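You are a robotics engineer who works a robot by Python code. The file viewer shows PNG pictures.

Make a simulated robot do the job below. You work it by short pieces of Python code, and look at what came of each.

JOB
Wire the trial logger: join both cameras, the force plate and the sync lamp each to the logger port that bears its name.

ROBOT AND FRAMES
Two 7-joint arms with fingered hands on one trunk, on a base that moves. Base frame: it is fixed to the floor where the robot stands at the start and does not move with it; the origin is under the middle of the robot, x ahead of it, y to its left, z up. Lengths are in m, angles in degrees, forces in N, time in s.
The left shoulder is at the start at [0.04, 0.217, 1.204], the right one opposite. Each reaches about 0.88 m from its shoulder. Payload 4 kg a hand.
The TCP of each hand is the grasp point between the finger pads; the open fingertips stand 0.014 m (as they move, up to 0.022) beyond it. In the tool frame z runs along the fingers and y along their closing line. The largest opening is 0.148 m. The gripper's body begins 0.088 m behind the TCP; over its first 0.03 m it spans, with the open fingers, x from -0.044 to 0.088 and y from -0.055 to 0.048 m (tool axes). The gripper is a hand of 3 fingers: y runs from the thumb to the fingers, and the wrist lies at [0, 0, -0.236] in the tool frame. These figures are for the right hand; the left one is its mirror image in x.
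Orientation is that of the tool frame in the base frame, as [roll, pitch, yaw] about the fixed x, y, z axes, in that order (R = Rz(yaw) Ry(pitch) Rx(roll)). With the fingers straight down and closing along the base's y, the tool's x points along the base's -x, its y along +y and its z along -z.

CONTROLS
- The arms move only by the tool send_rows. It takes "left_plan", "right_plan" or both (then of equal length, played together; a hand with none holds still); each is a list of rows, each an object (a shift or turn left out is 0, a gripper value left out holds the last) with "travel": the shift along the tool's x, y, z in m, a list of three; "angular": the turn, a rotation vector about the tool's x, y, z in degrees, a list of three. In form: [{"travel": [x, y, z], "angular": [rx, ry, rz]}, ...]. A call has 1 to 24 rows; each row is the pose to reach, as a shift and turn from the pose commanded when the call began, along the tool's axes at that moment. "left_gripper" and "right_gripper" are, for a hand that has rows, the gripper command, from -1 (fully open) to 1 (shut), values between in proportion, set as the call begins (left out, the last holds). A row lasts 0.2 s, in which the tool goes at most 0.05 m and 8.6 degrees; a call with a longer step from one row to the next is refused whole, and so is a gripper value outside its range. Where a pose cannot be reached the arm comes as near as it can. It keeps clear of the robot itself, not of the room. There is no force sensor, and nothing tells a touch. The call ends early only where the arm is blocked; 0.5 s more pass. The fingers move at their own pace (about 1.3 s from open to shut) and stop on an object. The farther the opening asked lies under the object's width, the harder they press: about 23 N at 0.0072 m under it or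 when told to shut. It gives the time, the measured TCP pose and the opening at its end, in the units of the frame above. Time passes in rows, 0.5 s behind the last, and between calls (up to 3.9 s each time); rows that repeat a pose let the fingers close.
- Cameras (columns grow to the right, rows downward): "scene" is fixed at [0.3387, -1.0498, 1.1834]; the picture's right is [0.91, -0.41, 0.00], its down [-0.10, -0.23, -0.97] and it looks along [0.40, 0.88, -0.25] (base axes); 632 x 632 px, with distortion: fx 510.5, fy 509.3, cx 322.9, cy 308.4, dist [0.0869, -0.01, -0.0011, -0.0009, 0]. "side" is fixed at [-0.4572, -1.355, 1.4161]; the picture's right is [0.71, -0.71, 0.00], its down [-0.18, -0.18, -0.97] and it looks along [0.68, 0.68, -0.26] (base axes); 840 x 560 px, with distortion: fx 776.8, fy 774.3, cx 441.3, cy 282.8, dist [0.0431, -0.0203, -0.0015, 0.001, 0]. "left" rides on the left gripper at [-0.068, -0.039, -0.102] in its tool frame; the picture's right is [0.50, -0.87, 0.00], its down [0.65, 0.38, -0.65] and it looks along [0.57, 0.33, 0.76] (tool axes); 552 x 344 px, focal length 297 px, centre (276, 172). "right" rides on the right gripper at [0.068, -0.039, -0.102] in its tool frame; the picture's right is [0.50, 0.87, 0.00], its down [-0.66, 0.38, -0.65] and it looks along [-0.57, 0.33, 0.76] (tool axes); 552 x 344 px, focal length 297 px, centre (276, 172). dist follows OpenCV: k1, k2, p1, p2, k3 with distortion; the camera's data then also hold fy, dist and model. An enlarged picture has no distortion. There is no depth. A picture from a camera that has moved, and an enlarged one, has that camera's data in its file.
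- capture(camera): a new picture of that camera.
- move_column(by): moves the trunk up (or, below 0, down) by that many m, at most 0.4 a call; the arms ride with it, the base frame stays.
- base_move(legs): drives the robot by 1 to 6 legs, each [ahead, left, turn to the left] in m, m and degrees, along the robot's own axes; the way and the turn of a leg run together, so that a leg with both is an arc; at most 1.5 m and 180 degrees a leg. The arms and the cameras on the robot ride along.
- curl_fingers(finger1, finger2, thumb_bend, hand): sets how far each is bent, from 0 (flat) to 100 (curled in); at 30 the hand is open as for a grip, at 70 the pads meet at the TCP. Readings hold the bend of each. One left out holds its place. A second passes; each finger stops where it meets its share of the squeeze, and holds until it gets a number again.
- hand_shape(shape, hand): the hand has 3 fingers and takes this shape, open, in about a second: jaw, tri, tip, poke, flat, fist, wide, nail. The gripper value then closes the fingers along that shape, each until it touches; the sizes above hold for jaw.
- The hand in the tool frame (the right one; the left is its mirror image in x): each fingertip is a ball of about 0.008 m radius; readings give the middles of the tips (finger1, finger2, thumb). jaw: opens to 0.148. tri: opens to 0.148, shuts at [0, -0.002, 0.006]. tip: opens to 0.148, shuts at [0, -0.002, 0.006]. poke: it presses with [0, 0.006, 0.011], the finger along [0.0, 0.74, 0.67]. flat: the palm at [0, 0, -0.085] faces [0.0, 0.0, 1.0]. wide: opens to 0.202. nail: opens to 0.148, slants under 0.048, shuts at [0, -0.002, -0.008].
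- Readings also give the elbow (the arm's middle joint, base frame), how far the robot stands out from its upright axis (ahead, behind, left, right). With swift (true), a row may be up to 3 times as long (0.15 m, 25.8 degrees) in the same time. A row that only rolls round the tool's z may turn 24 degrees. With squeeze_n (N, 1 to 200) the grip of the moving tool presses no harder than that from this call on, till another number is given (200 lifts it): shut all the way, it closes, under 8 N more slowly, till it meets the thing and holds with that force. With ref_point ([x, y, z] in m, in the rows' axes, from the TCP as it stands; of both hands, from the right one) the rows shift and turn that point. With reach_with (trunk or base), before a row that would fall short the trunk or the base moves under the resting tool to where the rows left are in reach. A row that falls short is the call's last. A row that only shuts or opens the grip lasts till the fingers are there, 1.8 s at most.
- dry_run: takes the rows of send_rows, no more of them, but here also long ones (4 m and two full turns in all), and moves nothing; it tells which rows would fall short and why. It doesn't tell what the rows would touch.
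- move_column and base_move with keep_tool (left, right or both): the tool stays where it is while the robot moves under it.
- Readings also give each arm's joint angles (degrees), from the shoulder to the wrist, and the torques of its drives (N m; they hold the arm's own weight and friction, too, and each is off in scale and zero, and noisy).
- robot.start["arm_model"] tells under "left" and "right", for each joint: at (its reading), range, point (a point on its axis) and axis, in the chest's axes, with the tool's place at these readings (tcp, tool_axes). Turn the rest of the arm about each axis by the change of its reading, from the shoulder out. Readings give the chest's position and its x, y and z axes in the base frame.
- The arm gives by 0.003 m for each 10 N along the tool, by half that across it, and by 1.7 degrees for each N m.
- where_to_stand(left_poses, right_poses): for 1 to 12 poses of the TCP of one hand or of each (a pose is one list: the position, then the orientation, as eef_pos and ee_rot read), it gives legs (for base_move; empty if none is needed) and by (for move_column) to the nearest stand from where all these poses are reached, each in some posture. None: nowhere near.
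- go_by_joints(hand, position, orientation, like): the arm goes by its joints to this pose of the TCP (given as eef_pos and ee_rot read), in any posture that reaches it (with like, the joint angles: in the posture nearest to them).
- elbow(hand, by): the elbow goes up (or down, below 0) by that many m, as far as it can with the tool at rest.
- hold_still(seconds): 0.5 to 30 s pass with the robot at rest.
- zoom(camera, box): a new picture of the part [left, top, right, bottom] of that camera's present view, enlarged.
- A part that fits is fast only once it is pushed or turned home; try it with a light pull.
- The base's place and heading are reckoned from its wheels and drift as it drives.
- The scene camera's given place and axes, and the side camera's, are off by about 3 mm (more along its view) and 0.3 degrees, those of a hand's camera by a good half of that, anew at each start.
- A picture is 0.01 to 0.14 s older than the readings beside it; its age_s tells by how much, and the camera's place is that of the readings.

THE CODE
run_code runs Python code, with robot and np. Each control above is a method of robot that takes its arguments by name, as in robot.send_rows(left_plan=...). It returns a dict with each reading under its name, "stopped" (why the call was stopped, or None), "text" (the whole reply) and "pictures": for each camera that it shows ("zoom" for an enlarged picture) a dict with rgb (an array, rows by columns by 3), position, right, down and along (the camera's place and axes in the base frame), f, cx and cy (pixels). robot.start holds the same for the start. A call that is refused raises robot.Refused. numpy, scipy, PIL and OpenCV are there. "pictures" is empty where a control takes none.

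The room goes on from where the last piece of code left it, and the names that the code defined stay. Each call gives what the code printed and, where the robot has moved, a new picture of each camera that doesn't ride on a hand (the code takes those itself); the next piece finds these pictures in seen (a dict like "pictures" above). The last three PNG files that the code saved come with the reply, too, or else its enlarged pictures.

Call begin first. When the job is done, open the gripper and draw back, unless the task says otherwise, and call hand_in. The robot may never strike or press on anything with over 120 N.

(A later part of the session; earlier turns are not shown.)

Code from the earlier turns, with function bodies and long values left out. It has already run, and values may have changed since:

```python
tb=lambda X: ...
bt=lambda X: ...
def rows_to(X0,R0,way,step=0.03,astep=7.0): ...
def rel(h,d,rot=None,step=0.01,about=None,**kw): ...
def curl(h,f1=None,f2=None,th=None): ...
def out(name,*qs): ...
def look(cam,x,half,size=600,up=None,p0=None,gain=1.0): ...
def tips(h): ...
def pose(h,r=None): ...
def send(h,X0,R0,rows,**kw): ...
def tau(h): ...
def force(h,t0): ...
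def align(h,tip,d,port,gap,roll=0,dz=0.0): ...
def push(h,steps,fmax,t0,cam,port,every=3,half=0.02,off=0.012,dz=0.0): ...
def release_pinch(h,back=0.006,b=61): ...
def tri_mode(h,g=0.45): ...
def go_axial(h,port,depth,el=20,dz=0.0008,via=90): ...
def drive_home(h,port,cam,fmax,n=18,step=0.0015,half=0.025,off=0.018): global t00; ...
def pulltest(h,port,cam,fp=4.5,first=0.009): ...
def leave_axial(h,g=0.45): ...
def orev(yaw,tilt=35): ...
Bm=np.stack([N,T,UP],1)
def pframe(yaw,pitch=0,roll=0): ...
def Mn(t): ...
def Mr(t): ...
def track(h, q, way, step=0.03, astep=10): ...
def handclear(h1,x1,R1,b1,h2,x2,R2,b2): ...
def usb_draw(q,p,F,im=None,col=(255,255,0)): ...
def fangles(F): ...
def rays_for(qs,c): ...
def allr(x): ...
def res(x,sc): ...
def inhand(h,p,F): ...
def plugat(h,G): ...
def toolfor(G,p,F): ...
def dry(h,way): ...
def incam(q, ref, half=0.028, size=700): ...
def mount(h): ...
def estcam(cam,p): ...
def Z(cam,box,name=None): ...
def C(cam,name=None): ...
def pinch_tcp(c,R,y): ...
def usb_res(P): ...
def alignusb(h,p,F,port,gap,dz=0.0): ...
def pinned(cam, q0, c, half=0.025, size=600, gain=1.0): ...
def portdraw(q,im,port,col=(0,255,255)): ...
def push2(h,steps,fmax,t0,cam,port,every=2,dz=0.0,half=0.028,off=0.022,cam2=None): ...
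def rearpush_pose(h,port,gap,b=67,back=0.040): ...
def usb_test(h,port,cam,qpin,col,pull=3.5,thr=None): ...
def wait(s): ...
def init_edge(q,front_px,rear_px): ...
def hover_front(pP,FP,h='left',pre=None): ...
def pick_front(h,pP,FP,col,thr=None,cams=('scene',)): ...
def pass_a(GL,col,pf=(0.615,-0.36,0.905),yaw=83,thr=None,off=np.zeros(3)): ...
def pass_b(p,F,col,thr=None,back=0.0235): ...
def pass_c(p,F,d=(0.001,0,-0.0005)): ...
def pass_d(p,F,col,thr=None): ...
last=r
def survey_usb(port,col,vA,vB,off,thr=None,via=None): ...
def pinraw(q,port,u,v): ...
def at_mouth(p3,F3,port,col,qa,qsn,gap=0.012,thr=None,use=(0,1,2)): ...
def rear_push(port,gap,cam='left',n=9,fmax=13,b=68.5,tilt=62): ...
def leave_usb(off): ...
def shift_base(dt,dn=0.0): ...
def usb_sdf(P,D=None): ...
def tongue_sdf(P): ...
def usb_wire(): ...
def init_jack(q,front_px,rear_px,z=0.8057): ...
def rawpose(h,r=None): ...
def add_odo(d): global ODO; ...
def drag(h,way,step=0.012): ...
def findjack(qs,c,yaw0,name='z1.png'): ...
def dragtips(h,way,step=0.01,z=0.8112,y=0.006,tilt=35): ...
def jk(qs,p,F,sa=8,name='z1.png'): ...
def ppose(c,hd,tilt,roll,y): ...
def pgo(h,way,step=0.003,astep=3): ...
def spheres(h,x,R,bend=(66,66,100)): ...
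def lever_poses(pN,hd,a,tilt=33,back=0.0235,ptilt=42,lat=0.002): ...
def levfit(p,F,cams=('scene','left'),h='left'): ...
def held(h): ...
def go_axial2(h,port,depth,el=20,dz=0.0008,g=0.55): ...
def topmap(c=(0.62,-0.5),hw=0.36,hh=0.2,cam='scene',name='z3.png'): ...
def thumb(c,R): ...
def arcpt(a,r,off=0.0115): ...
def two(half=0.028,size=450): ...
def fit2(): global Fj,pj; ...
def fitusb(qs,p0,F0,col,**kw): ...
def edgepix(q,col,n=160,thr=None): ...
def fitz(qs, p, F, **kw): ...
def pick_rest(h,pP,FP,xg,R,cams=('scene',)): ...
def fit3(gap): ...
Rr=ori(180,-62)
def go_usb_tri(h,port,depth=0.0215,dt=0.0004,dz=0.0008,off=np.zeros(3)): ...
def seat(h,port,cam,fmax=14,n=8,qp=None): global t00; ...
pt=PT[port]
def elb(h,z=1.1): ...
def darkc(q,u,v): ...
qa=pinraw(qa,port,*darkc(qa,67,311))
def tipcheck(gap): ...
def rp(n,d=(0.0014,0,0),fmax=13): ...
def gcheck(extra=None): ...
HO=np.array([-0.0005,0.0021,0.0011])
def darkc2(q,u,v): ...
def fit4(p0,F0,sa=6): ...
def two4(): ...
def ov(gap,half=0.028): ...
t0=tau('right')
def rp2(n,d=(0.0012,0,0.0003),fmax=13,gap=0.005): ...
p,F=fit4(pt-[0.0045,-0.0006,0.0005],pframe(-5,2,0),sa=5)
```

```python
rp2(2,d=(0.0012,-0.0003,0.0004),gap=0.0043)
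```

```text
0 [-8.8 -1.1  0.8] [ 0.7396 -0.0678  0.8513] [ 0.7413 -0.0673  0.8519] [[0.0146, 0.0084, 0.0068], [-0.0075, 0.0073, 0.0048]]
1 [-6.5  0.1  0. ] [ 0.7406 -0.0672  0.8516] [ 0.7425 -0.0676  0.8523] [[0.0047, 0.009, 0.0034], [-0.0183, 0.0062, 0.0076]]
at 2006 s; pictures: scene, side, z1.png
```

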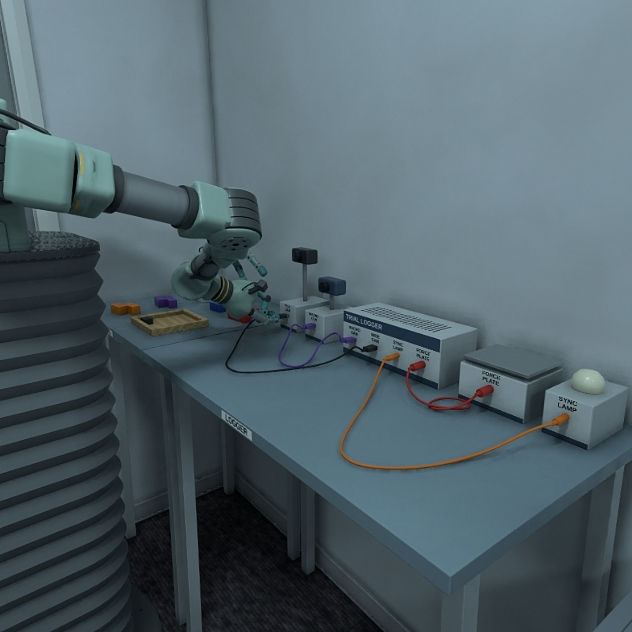

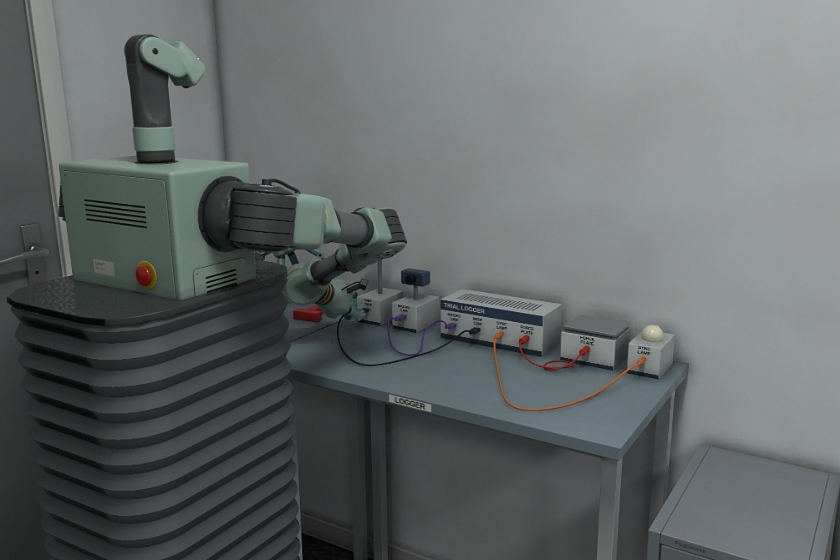

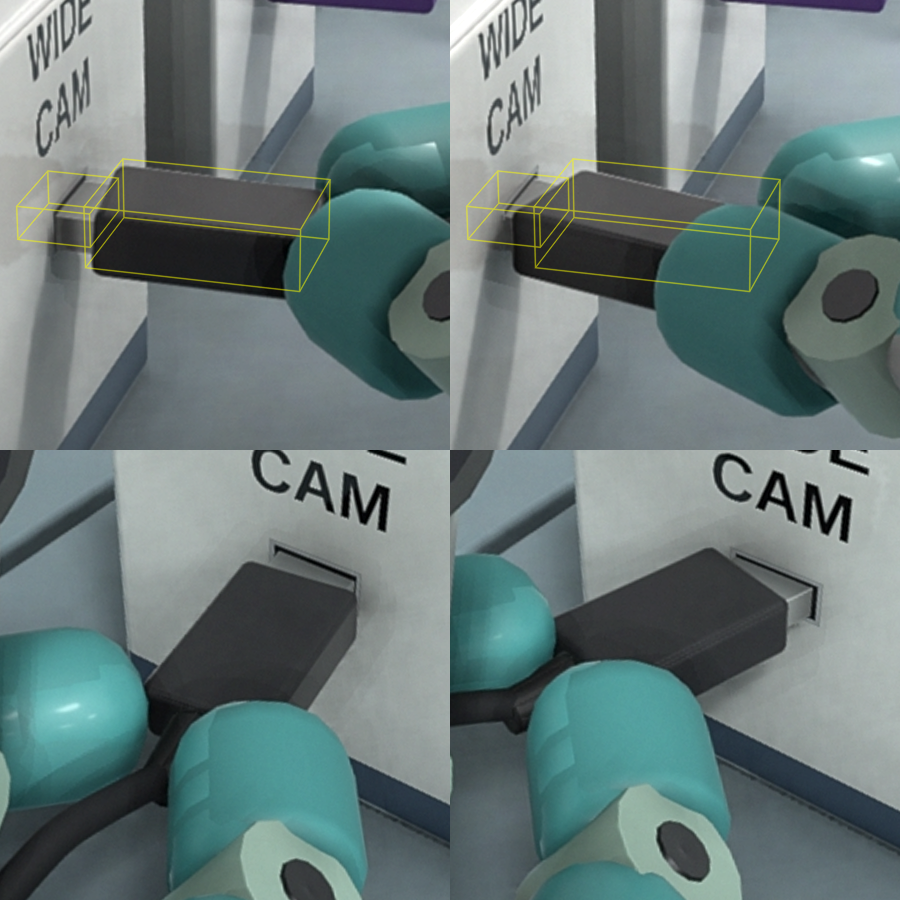

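```python
wait(0.5); print(force('right',t0),last['right_fingertips'][:2]); ov(0.0035)
```

```text
[-4.4  3.2 -0.3] [[0.0182, 0.003, 0.0078], [-0.0171, 0.0041, 0.0069]]
at 2006 s; pictures: scene, side, z1.png
```

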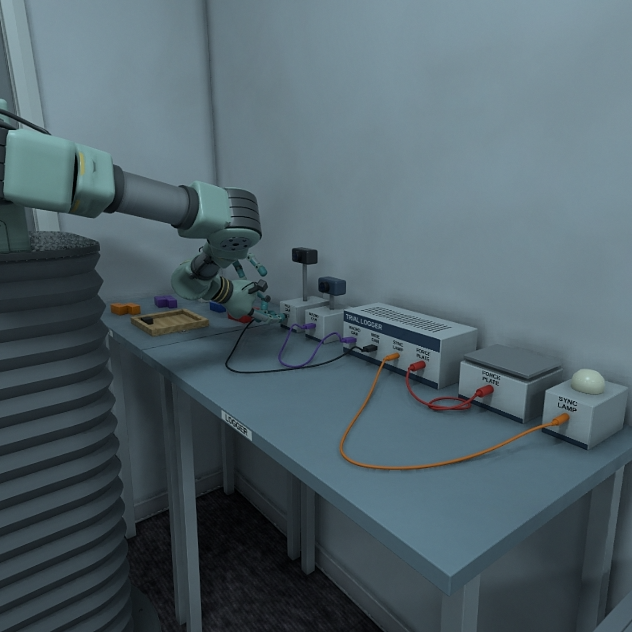

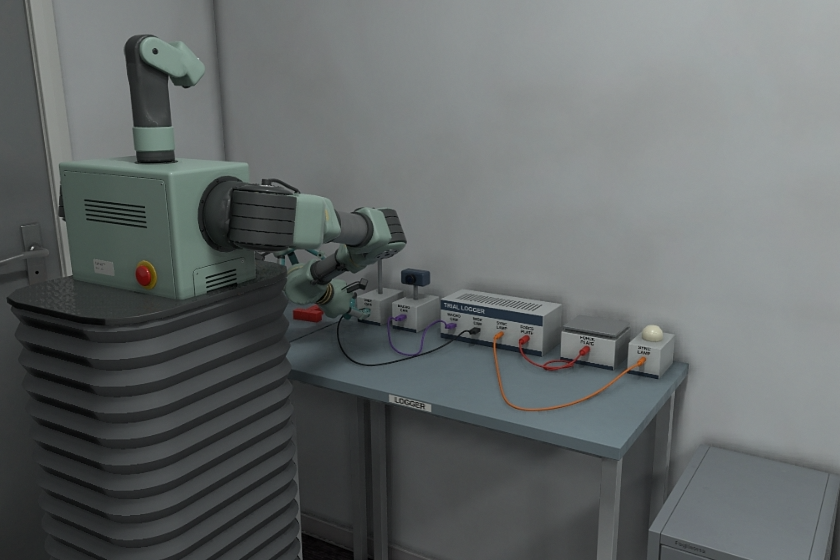

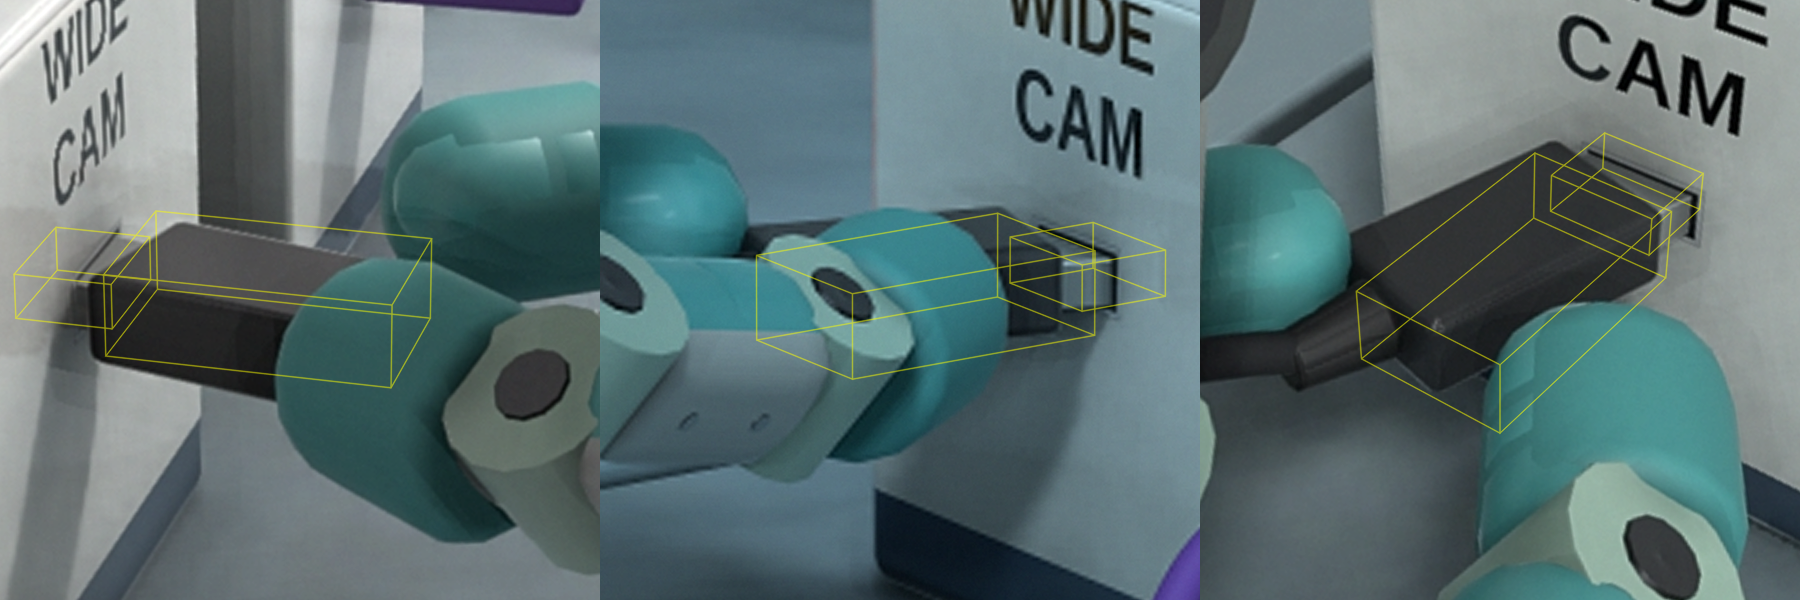

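```python
rel('right',[-0.002,0,0]); curl('right',56,56); wait(0.4); rel('right',[-0.004,0,0])
print(((tips('right')-pt-HO)*1000).round(1).tolist())
p,F=fit4(pt-[0.004,-0.0015,0.0005],pframe(-13,2,0),sa=6)
print(fangles(F), ((p-0.030*tb(F[:,0])-pt)*1000).round(1))
```

```text
[[-45.7, -27.5, -7.2], [-44.9, 31.2, -6.0], [-88.7, 2.0, 4.0]]
face [ 0.7762 -0.0699  0.8405] ypr [-9.6, -1.5, 0.3] inl [143, 181, 233] shifts [-0.2 -0.1 -0.3  0.1  3.3  1.3]
face rel [-4.1  1.7  0.2] tips [[-35.9, -35.8, -8.1], [-45.0, 22.2, -7.5]]
(np.float64(-9.6), np.float64(-1.5), np.float64(0.3)) [-33.6   6.7   1. ]
at 2010 s; pictures: scene, side, z1.png
```

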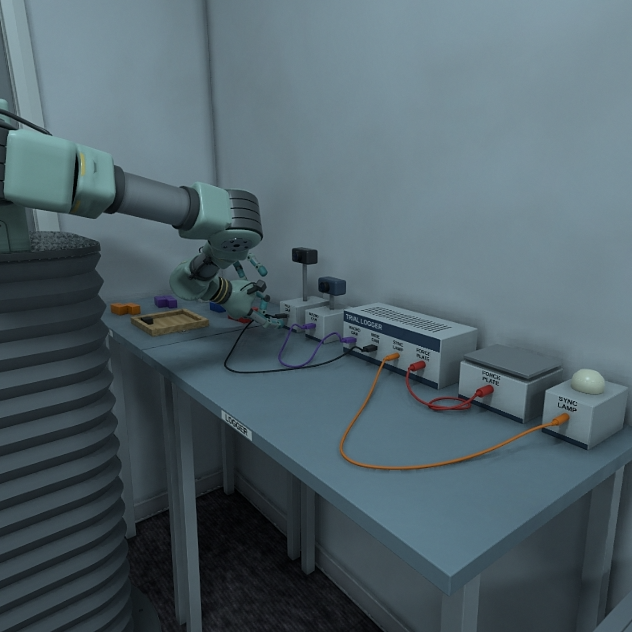

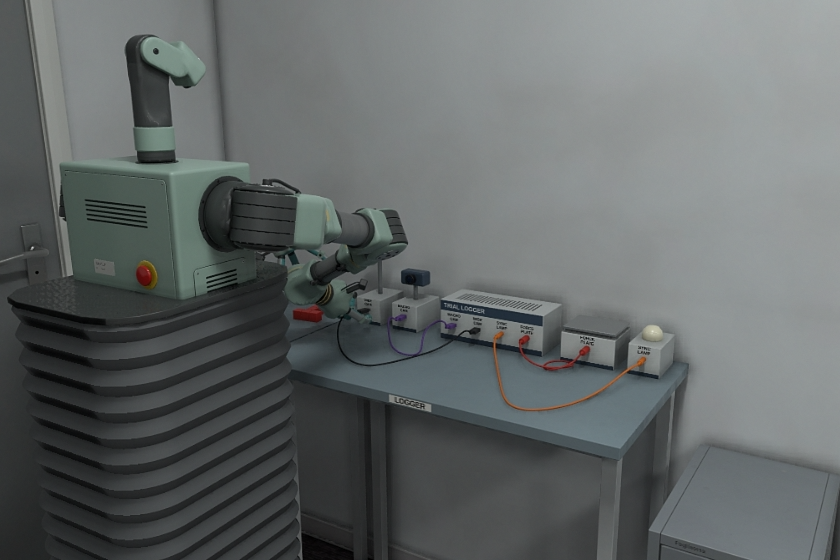

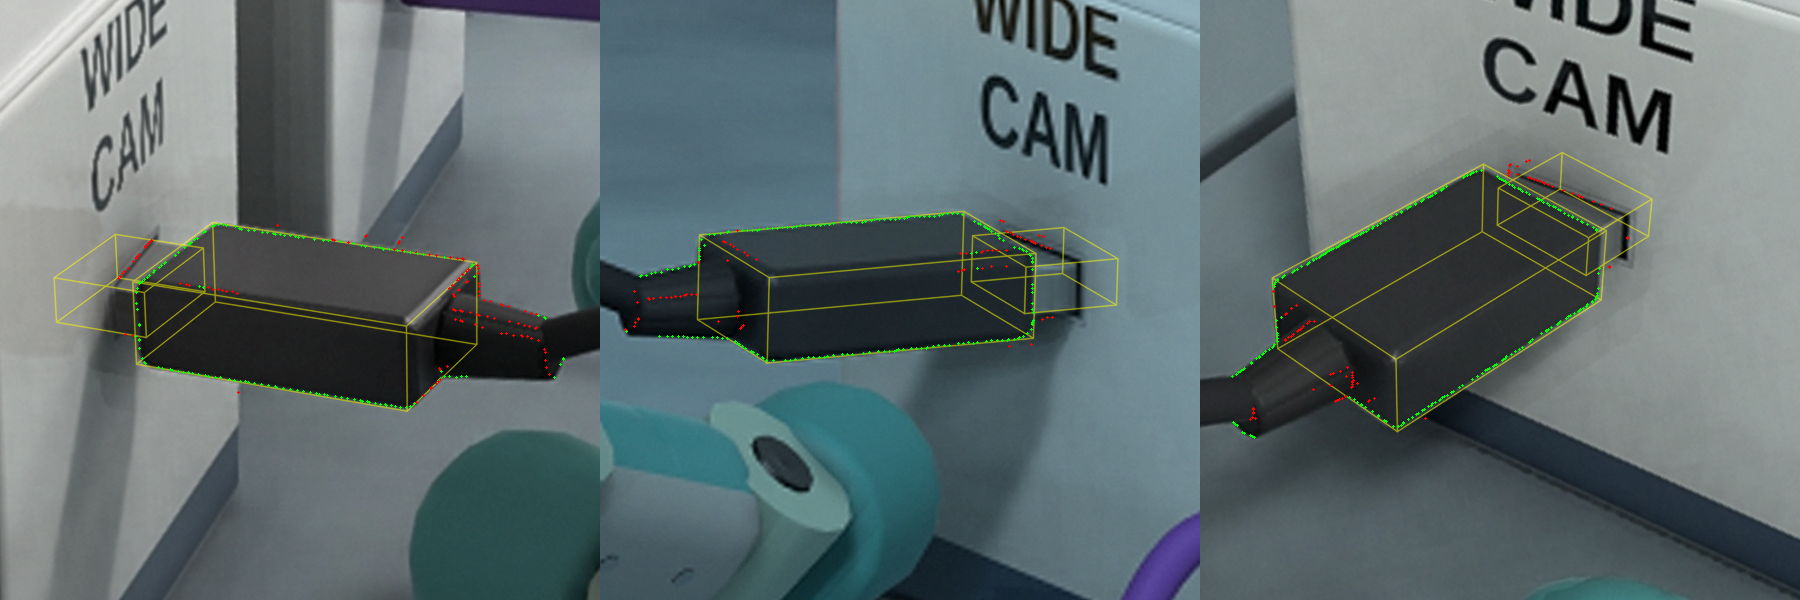

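```python
x=pinch_tcp(pt+HO+[-0.029,0.0055,0.0003],Rr,0.0078); print(x)
rel('right',x-tb(pose('right')[0]),step=0.004); curl('right',61,61); wait(0.3); t0=tau('right'); curl('right',70,70); wait(0.6)
print(force('right',t0),last['right_fingertips'][:2])
rp2(4,d=(0.0006,-0.0013,0),gap=0.004,fmax=7)
```

```text
[ 0.7491 -0.064   0.8514]
[-3.9  0.2 -0.1] [[0.0129, 0.0062, 0.0095], [-0.0162, 0.0068, 0.011]]
0 [-4.8 -0.2  0.3] [ 0.748  -0.0658  0.8501] [ 0.7497 -0.0653  0.8514] [[0.0129, 0.0062, 0.0095], [-0.0162, 0.0068, 0.011]]
1 [-5.2  1.3  0.1] [ 0.7475 -0.0662  0.8501] [ 0.7503 -0.0666  0.8514] [[0.0129, 0.0062, 0.0095], [-0.0162, 0.0068, 0.011]]
2 [-5.4  1.4 -0.1] [ 0.7478 -0.0672  0.8506] [ 0.7509 -0.0679  0.8514] [[0.0129, 0.0062, 0.0095], [-0.0162, 0.0068, 0.011]]
3 [-4.7  2.4 -0.9] [ 0.748  -0.0676  0.8506] [ 0.7515 -0.0692  0.8514] [[0.0125, 0.0064, 0.0089], [-0.0162, 0.0068, 0.011]]
at 2017 s; pictures: scene, side, z1.png
```

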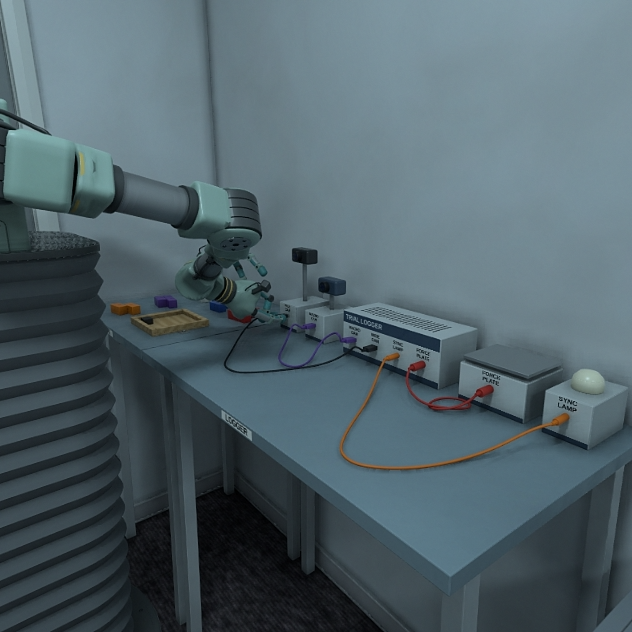

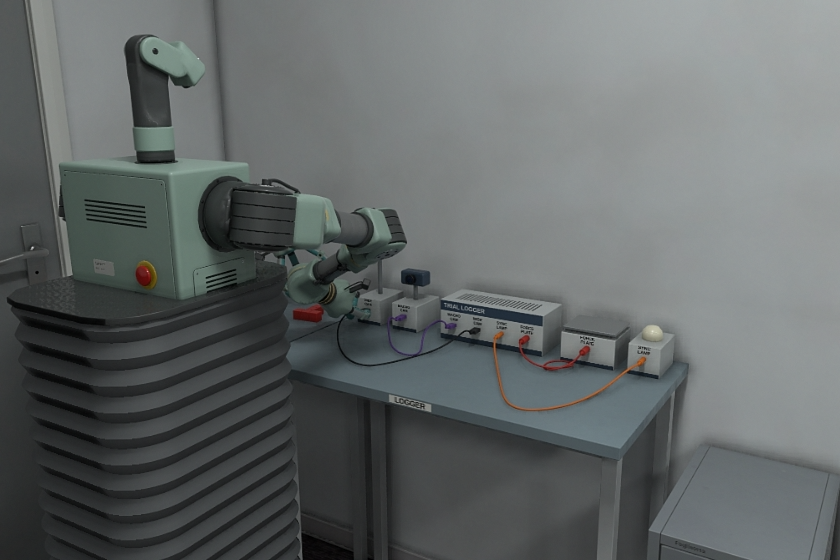

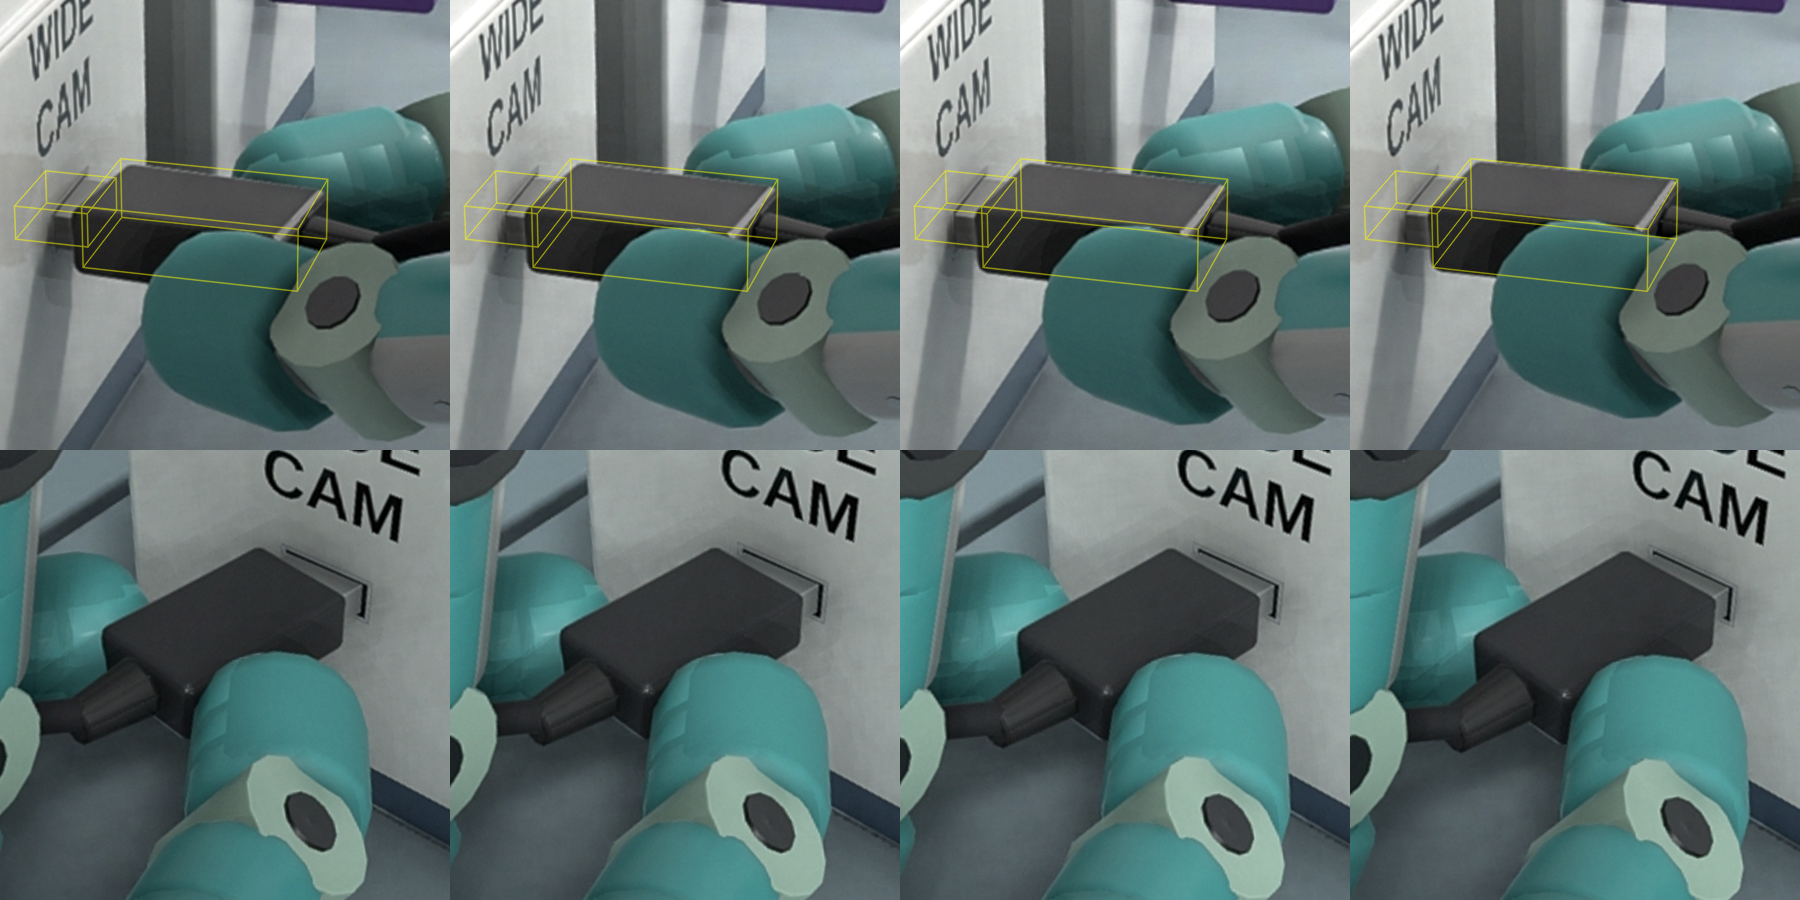

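```python
p,F=fit4(pt-[0.004,-0.001,0.000],pframe(-6,-2,0),sa=6)
print(fangles(F), ((p-0.030*tb(F[:,0])-pt)*1000).round(1))
```

```text
face [ 0.778  -0.0697  0.841 ] ypr [-5.5, -0.5, -1.9] inl [131, 118, 185] shifts [ 0.6  0.2  0.5 -0.3 -0.6  1.8]
face rel [-2.3  1.8  0.6] tips [[-19.7, -16.0, -1.2], [-20.7, 12.8, -1.6]]
(np.float64(-5.5), np.float64(-0.5), np.float64(-1.9)) [-32.2   4.7   0.9]
at 2017 s; pictures: z1.png
```

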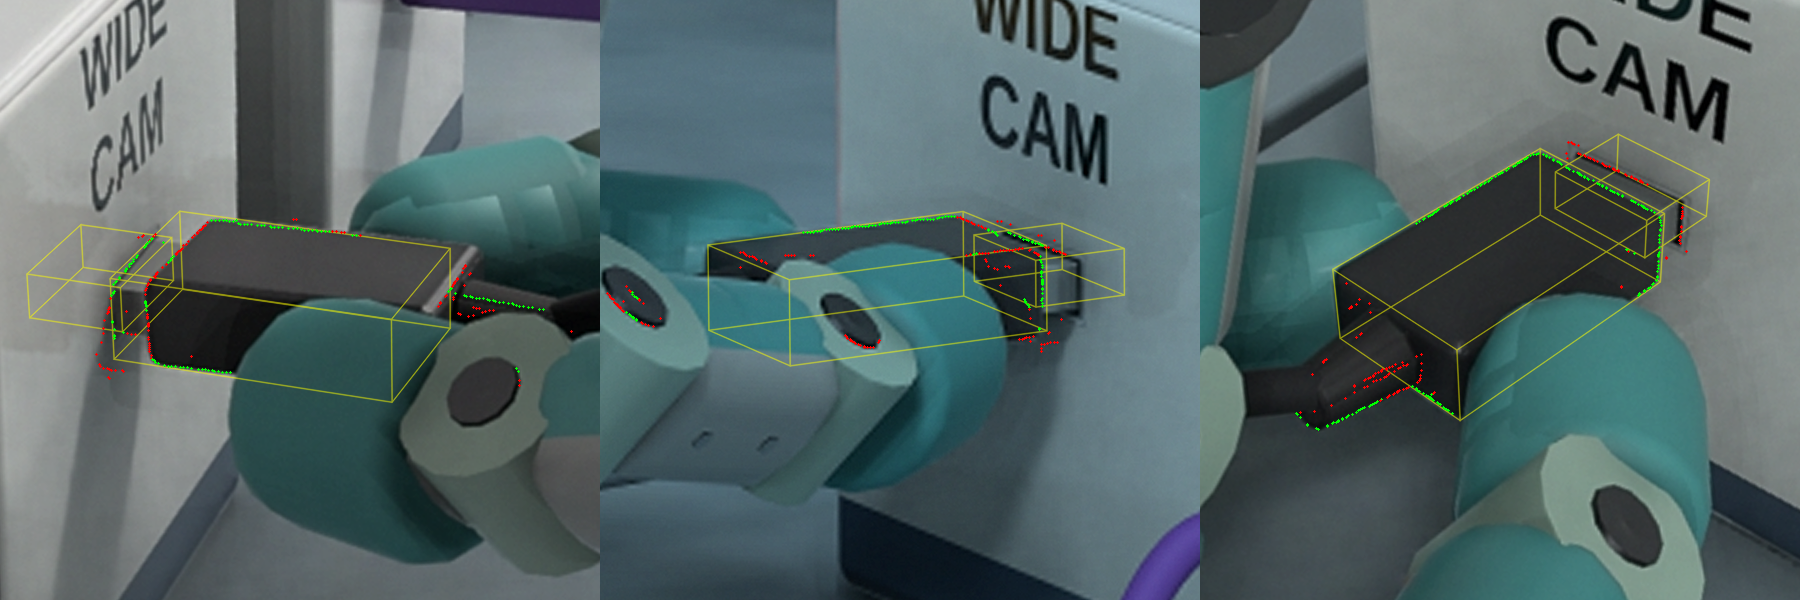

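```python
ims=[]
for i in range(3):
    rel('right',[0.0006,0,0],rot=[0,0,1.8],about=pt+HO+[0.002,0,0]); F_=force('right',t0); print(i,F_,tb(rawpose('right')[0]).round(4),tb(pose('right')[0]).round(4),last['right_fingertips'][:2])
    c=pt-[0.02,0,0]
    ims.append(np.vstack([usb_draw(pinned('left',qa,c,0.028,450,gain=1.4),pt-[0.004,0,0],Bm),look('right',c+HO,0.028,450,gain=1.4)['rgb']]))
out('z1.png',*ims)
```

```text
0 [-6.5  1.7 -0.4] [ 0.7488 -0.0705  0.851 ] [ 0.7521 -0.0701  0.8514] [[0.0125, 0.0064, 0.0089], [-0.0162, 0.0068, 0.011]]
1 [-6.8  1.   0.1] [ 0.7491 -0.0703  0.8511] [ 0.7528 -0.071   0.8514] [[0.0125, 0.0064, 0.0089], [-0.0162, 0.0068, 0.011]]
2 [-5.   1.8 -1.2] [ 0.7503 -0.0719  0.8496] [ 0.7534 -0.072   0.8514] [[0.0125, 0.0064, 0.0089], [-0.0162, 0.0068, 0.011]]
at 2019 s; pictures: scene, side, z1.png
```

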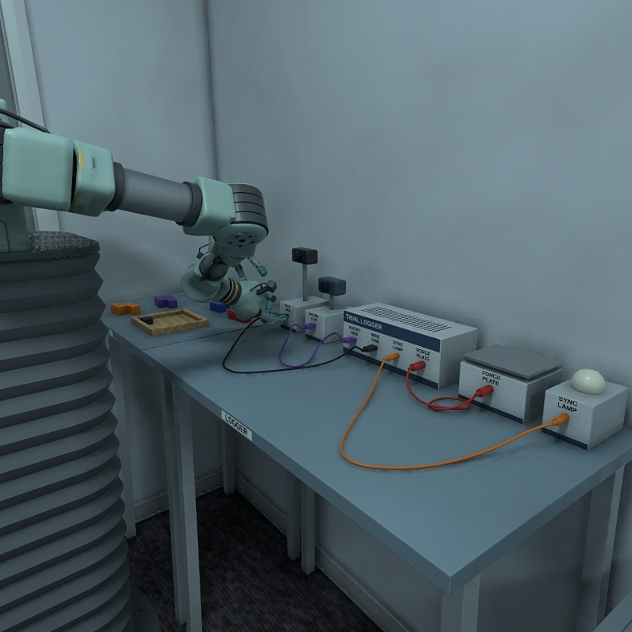

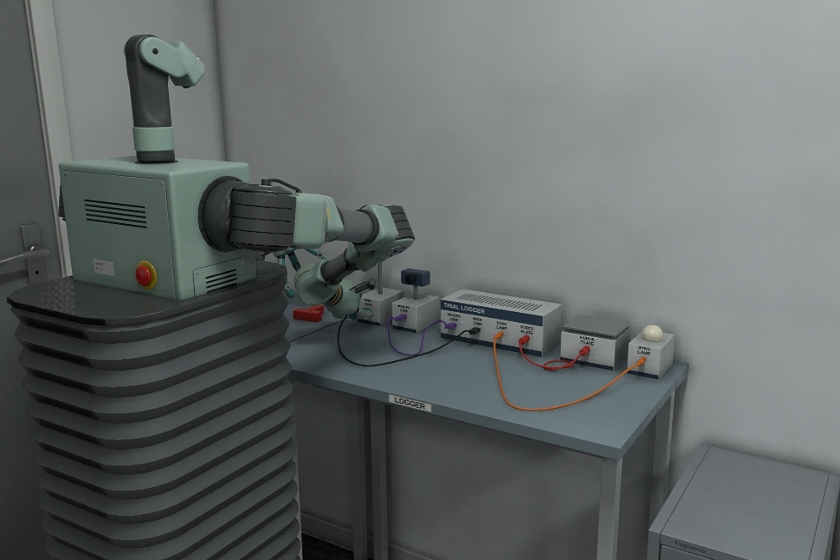

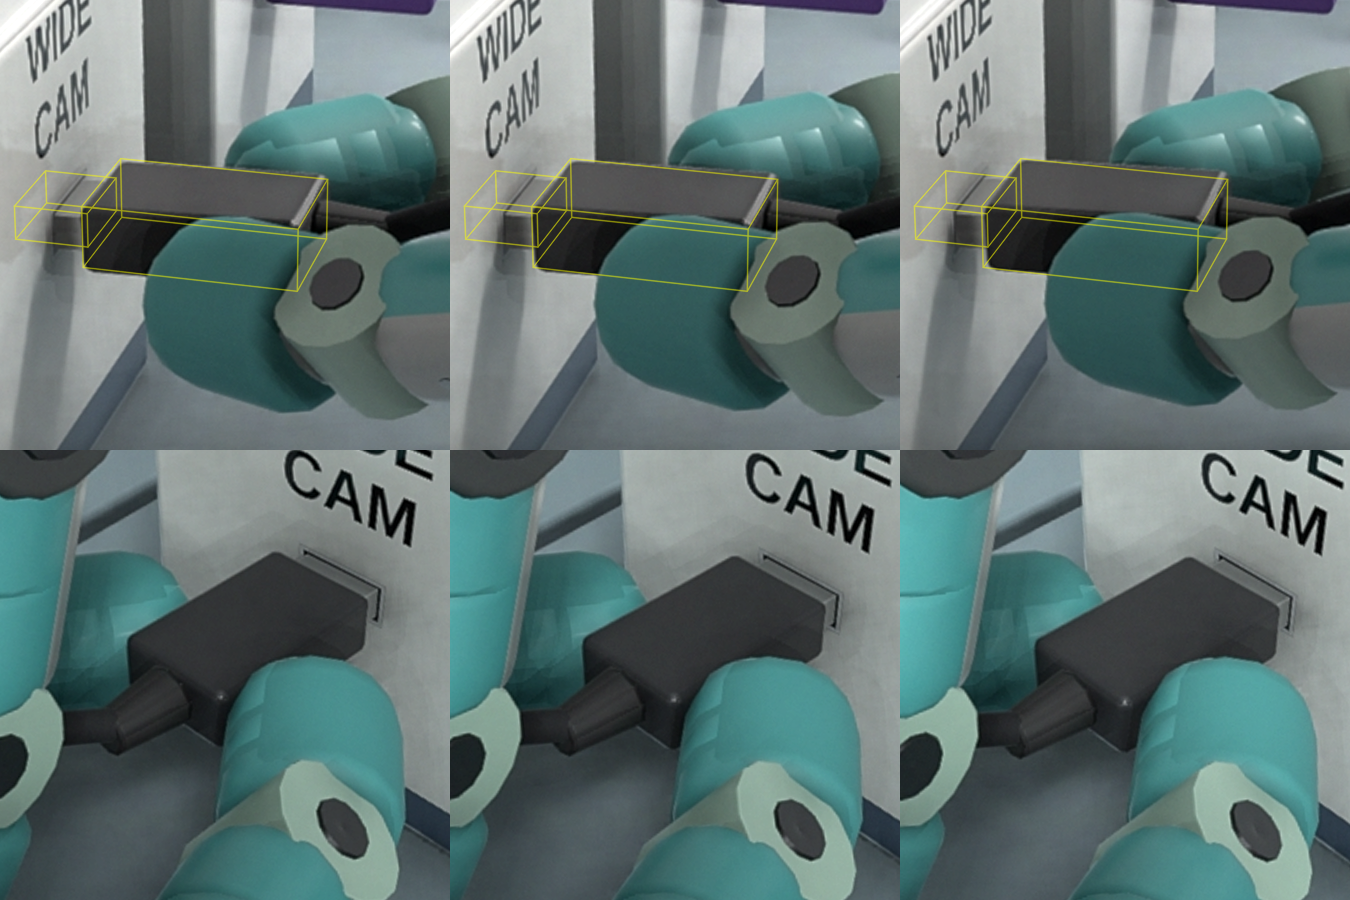

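```python
rp2(4,d=(0.0012,0,0),gap=0.004,fmax=12)
```

```text
0 [-8.2  1.   0.6] [ 0.7511 -0.0704  0.8513] [ 0.7546 -0.072   0.8514] [[0.0125, 0.0064, 0.0089], [-0.0162, 0.0068, 0.011]]
1 [-8.9  0.3  1.5] [ 0.7508 -0.0716  0.8492] [ 0.7558 -0.072   0.8514] [[0.0125, 0.0064, 0.0089], [-0.0162, 0.0068, 0.011]]
2 [-7.2  0.7  0.1] [ 0.7542 -0.0702  0.8505] [ 0.757  -0.072   0.8514] [[0.0125, 0.0064, 0.0089], [-0.0162, 0.0068, 0.011]]
3 [-7.9  0.4  0.5] [ 0.7539 -0.0704  0.8496] [ 0.7582 -0.072   0.8514] [[0.0125, 0.0064, 0.0089], [-0.0162, 0.0068, 0.011]]
at 2022 s; pictures: scene, side, z1.png
```

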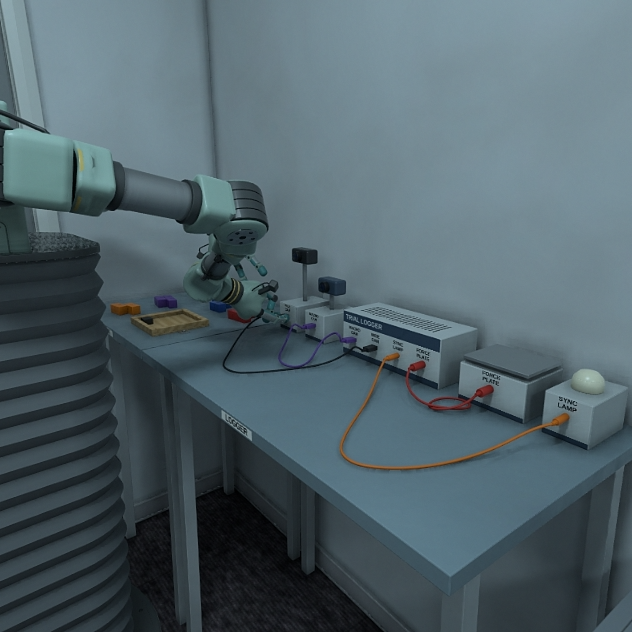

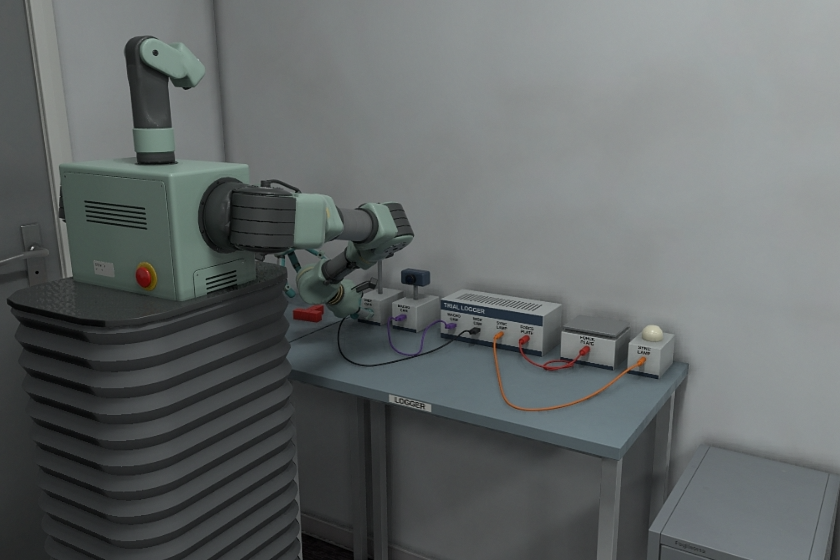

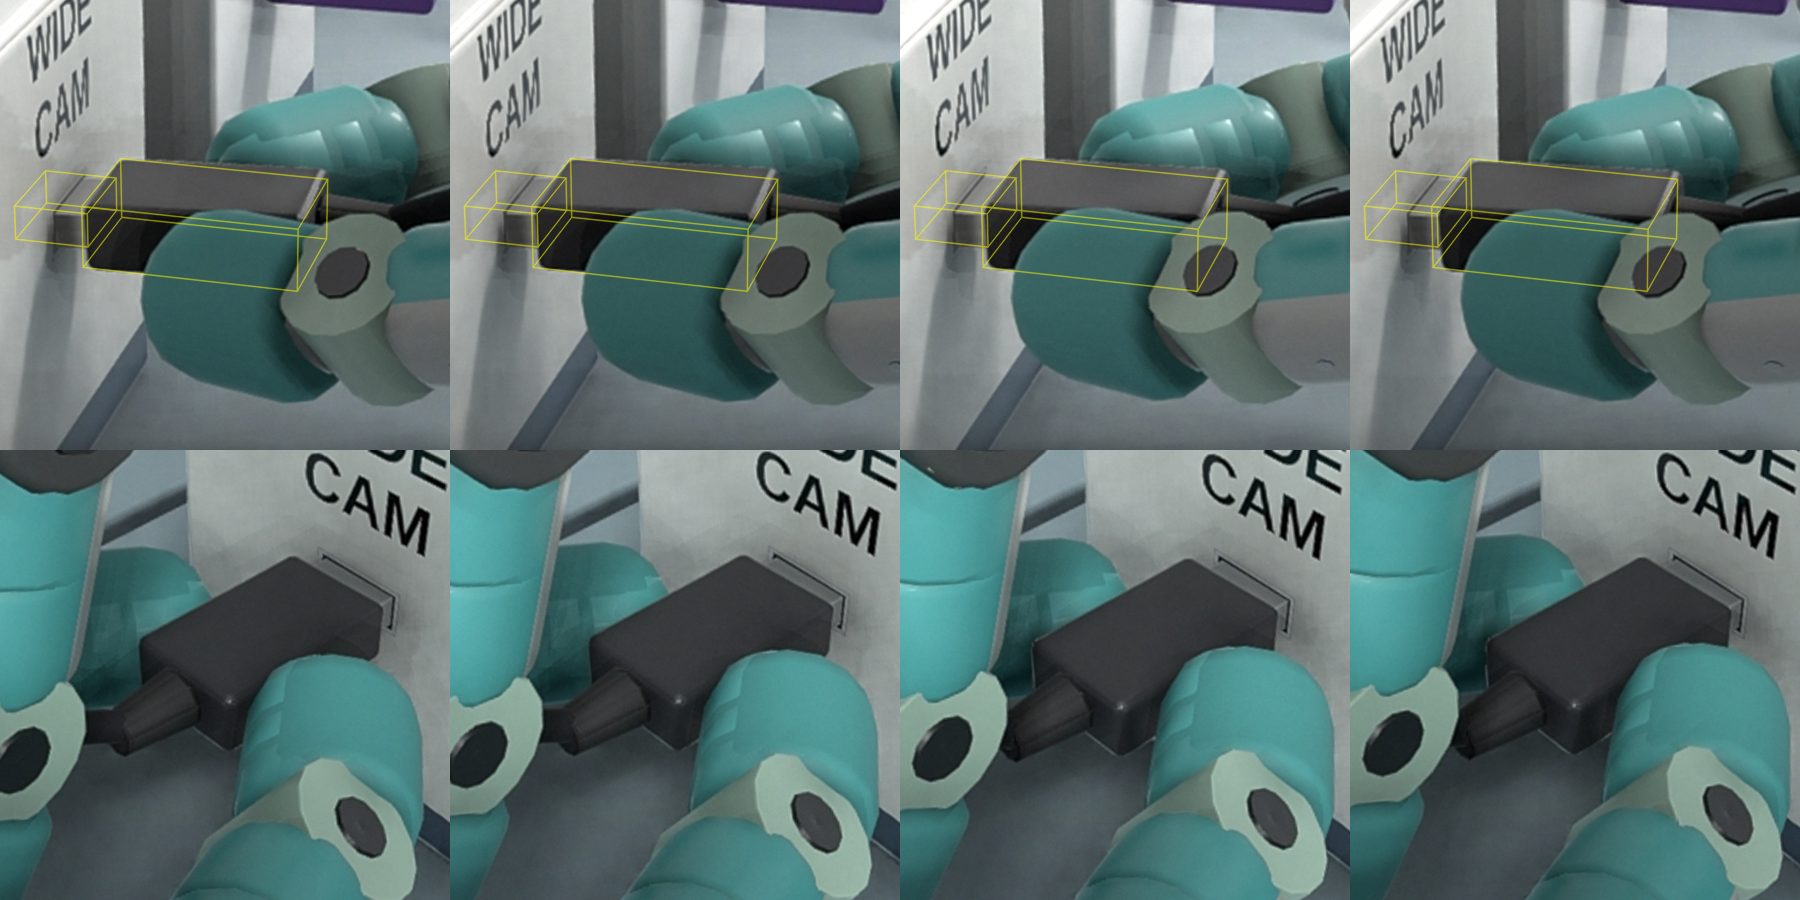

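```python
rel('right',[-0.002,0,0]); print(force('right',t0)); curl('right',61,61); wait(0.5)
X0,R0=pose('right'); x=np.array([0.7315,-0.069,0.8500])
x1=tb(X0)+[-0.012,0,0]
send('right',X0,R0,rows_to(X0,R0,[(bt(x1),R0),(bt(x),Rr)],0.005,3))
p,F=fit4(pt-[0.004,0,0.000],pframe(1,-1,0),sa=5)
print(fangles(F), ((p-0.030*tb(F[:,0])-pt)*1000).round(1))
```

```text
[-1.8  2.  -1.5]
face [ 0.7759 -0.0725  0.8405] ypr [0.7, -1.1, -0.6] inl [168, 159, 220] shifts [-0.2 -0.7 -0.6  0.4  4.5  2. ]
face rel [-4.3 -1.   0.2] tips [[-44.4, -18.8, -5.8], [-44.0, 23.9, -5.4]]
(np.float64(0.7), np.float64(-1.1), np.float64(-0.6)) [-34.3  -1.3   0.8]
at 2027 s; pictures: scene, side, z1.png
```

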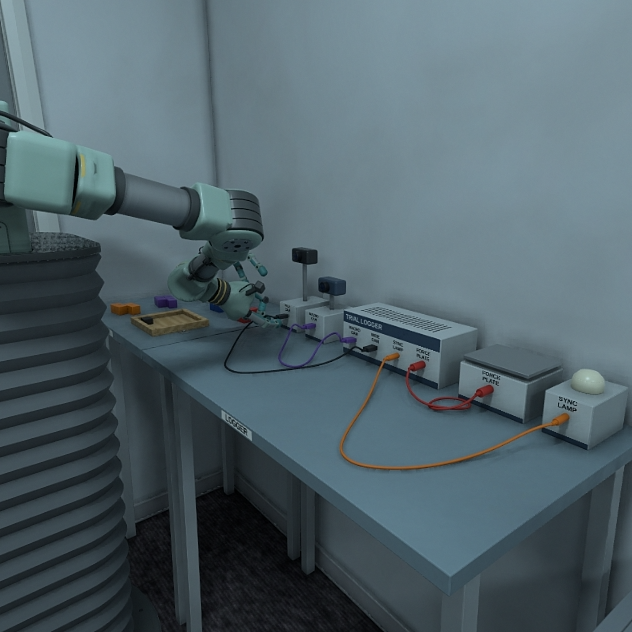

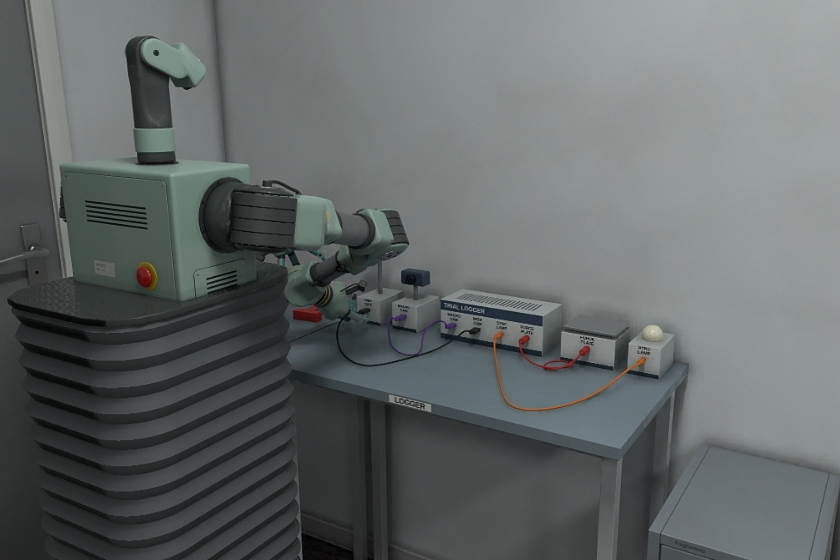

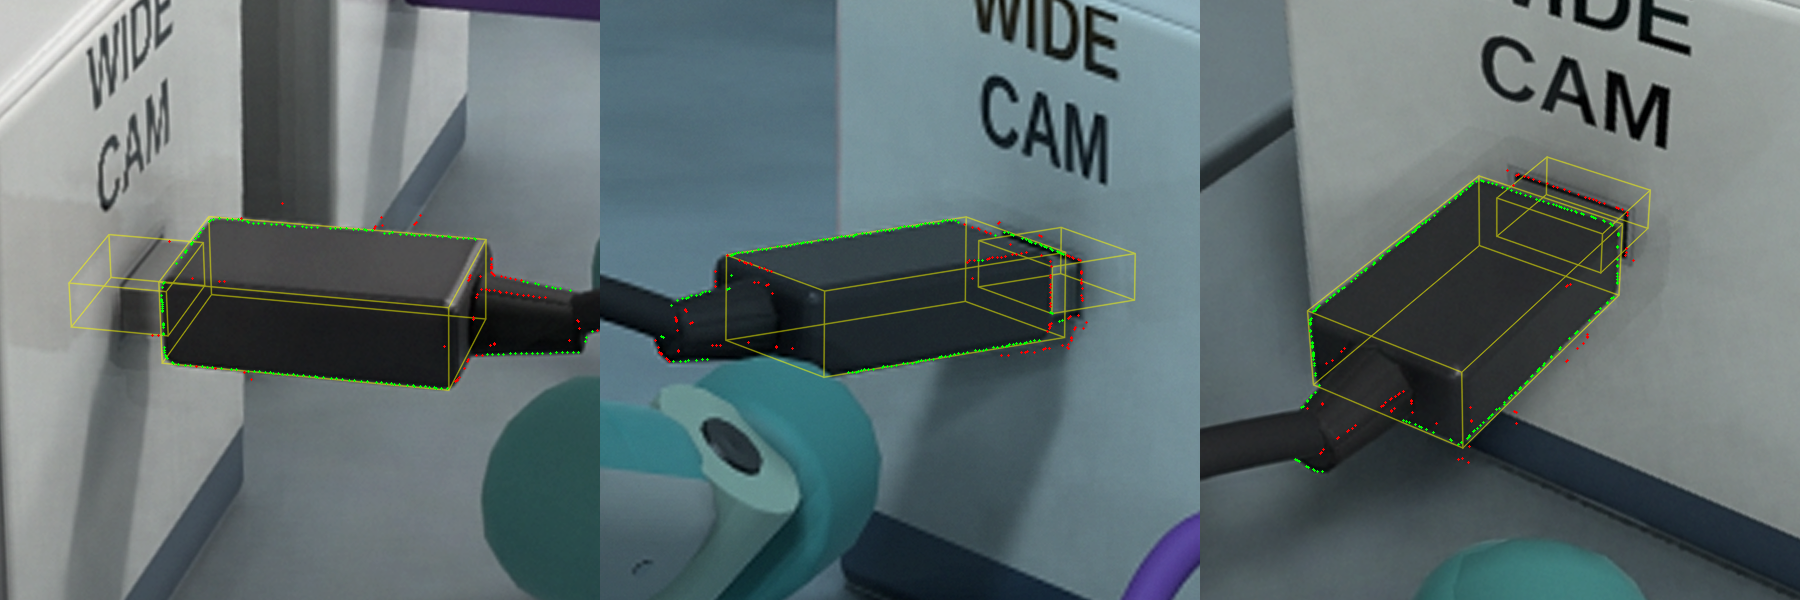

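```python
rel('right',[0.0005,-0.0003,0.0002]); curl('right',68.6,68.6); wait(0.6); t0=tau('right')
print(((tips('right')-pt-HO)*1000).round(1).tolist(), last['right_fingertips'], tb(rawpose('right')[0]).round(4))
rp2(4,d=(0.0014,0,0.0001),gap=0.0042,fmax=2.5)
```

```text
[[-45.8, -9.6, 0.4], [-45.5, 11.2, 0.4], [-94.4, 0.1, 1.5]] [[0.0098, 0.0065, 0.0057], [-0.011, 0.0063, 0.0059], [0.0001, 0.0283, -0.0378]] [ 0.732  -0.0704  0.8494]
0 [-1.8 -1.   1.3] [ 0.7334 -0.0701  0.8498] [ 0.7334 -0.0693  0.8503] [[0.0098, 0.0065, 0.0057], [-0.011, 0.0063, 0.0059]]
1 [-1.8  0.3  0.6] [ 0.7358 -0.0688  0.8508] [ 0.7348 -0.0693  0.8504] [[0.0098, 0.0065, 0.0057], [-0.011, 0.0063, 0.0059]]
2 [-1.3 -0.5  0.3] [ 0.7364 -0.0705  0.8506] [ 0.7362 -0.0693  0.8505] [[0.0098, 0.0065, 0.0057], [-0.01, 0.0063, 0.0052]]
3 [-2.3  0.3 -0.1] [ 0.7364 -0.0708  0.8507] [ 0.7376 -0.0693  0.8506] [[0.0107, 0.0043, 0.0055], [-0.0115, 0.0077, 0.0073]]
at 2036 s; pictures: scene, side, z1.png
```

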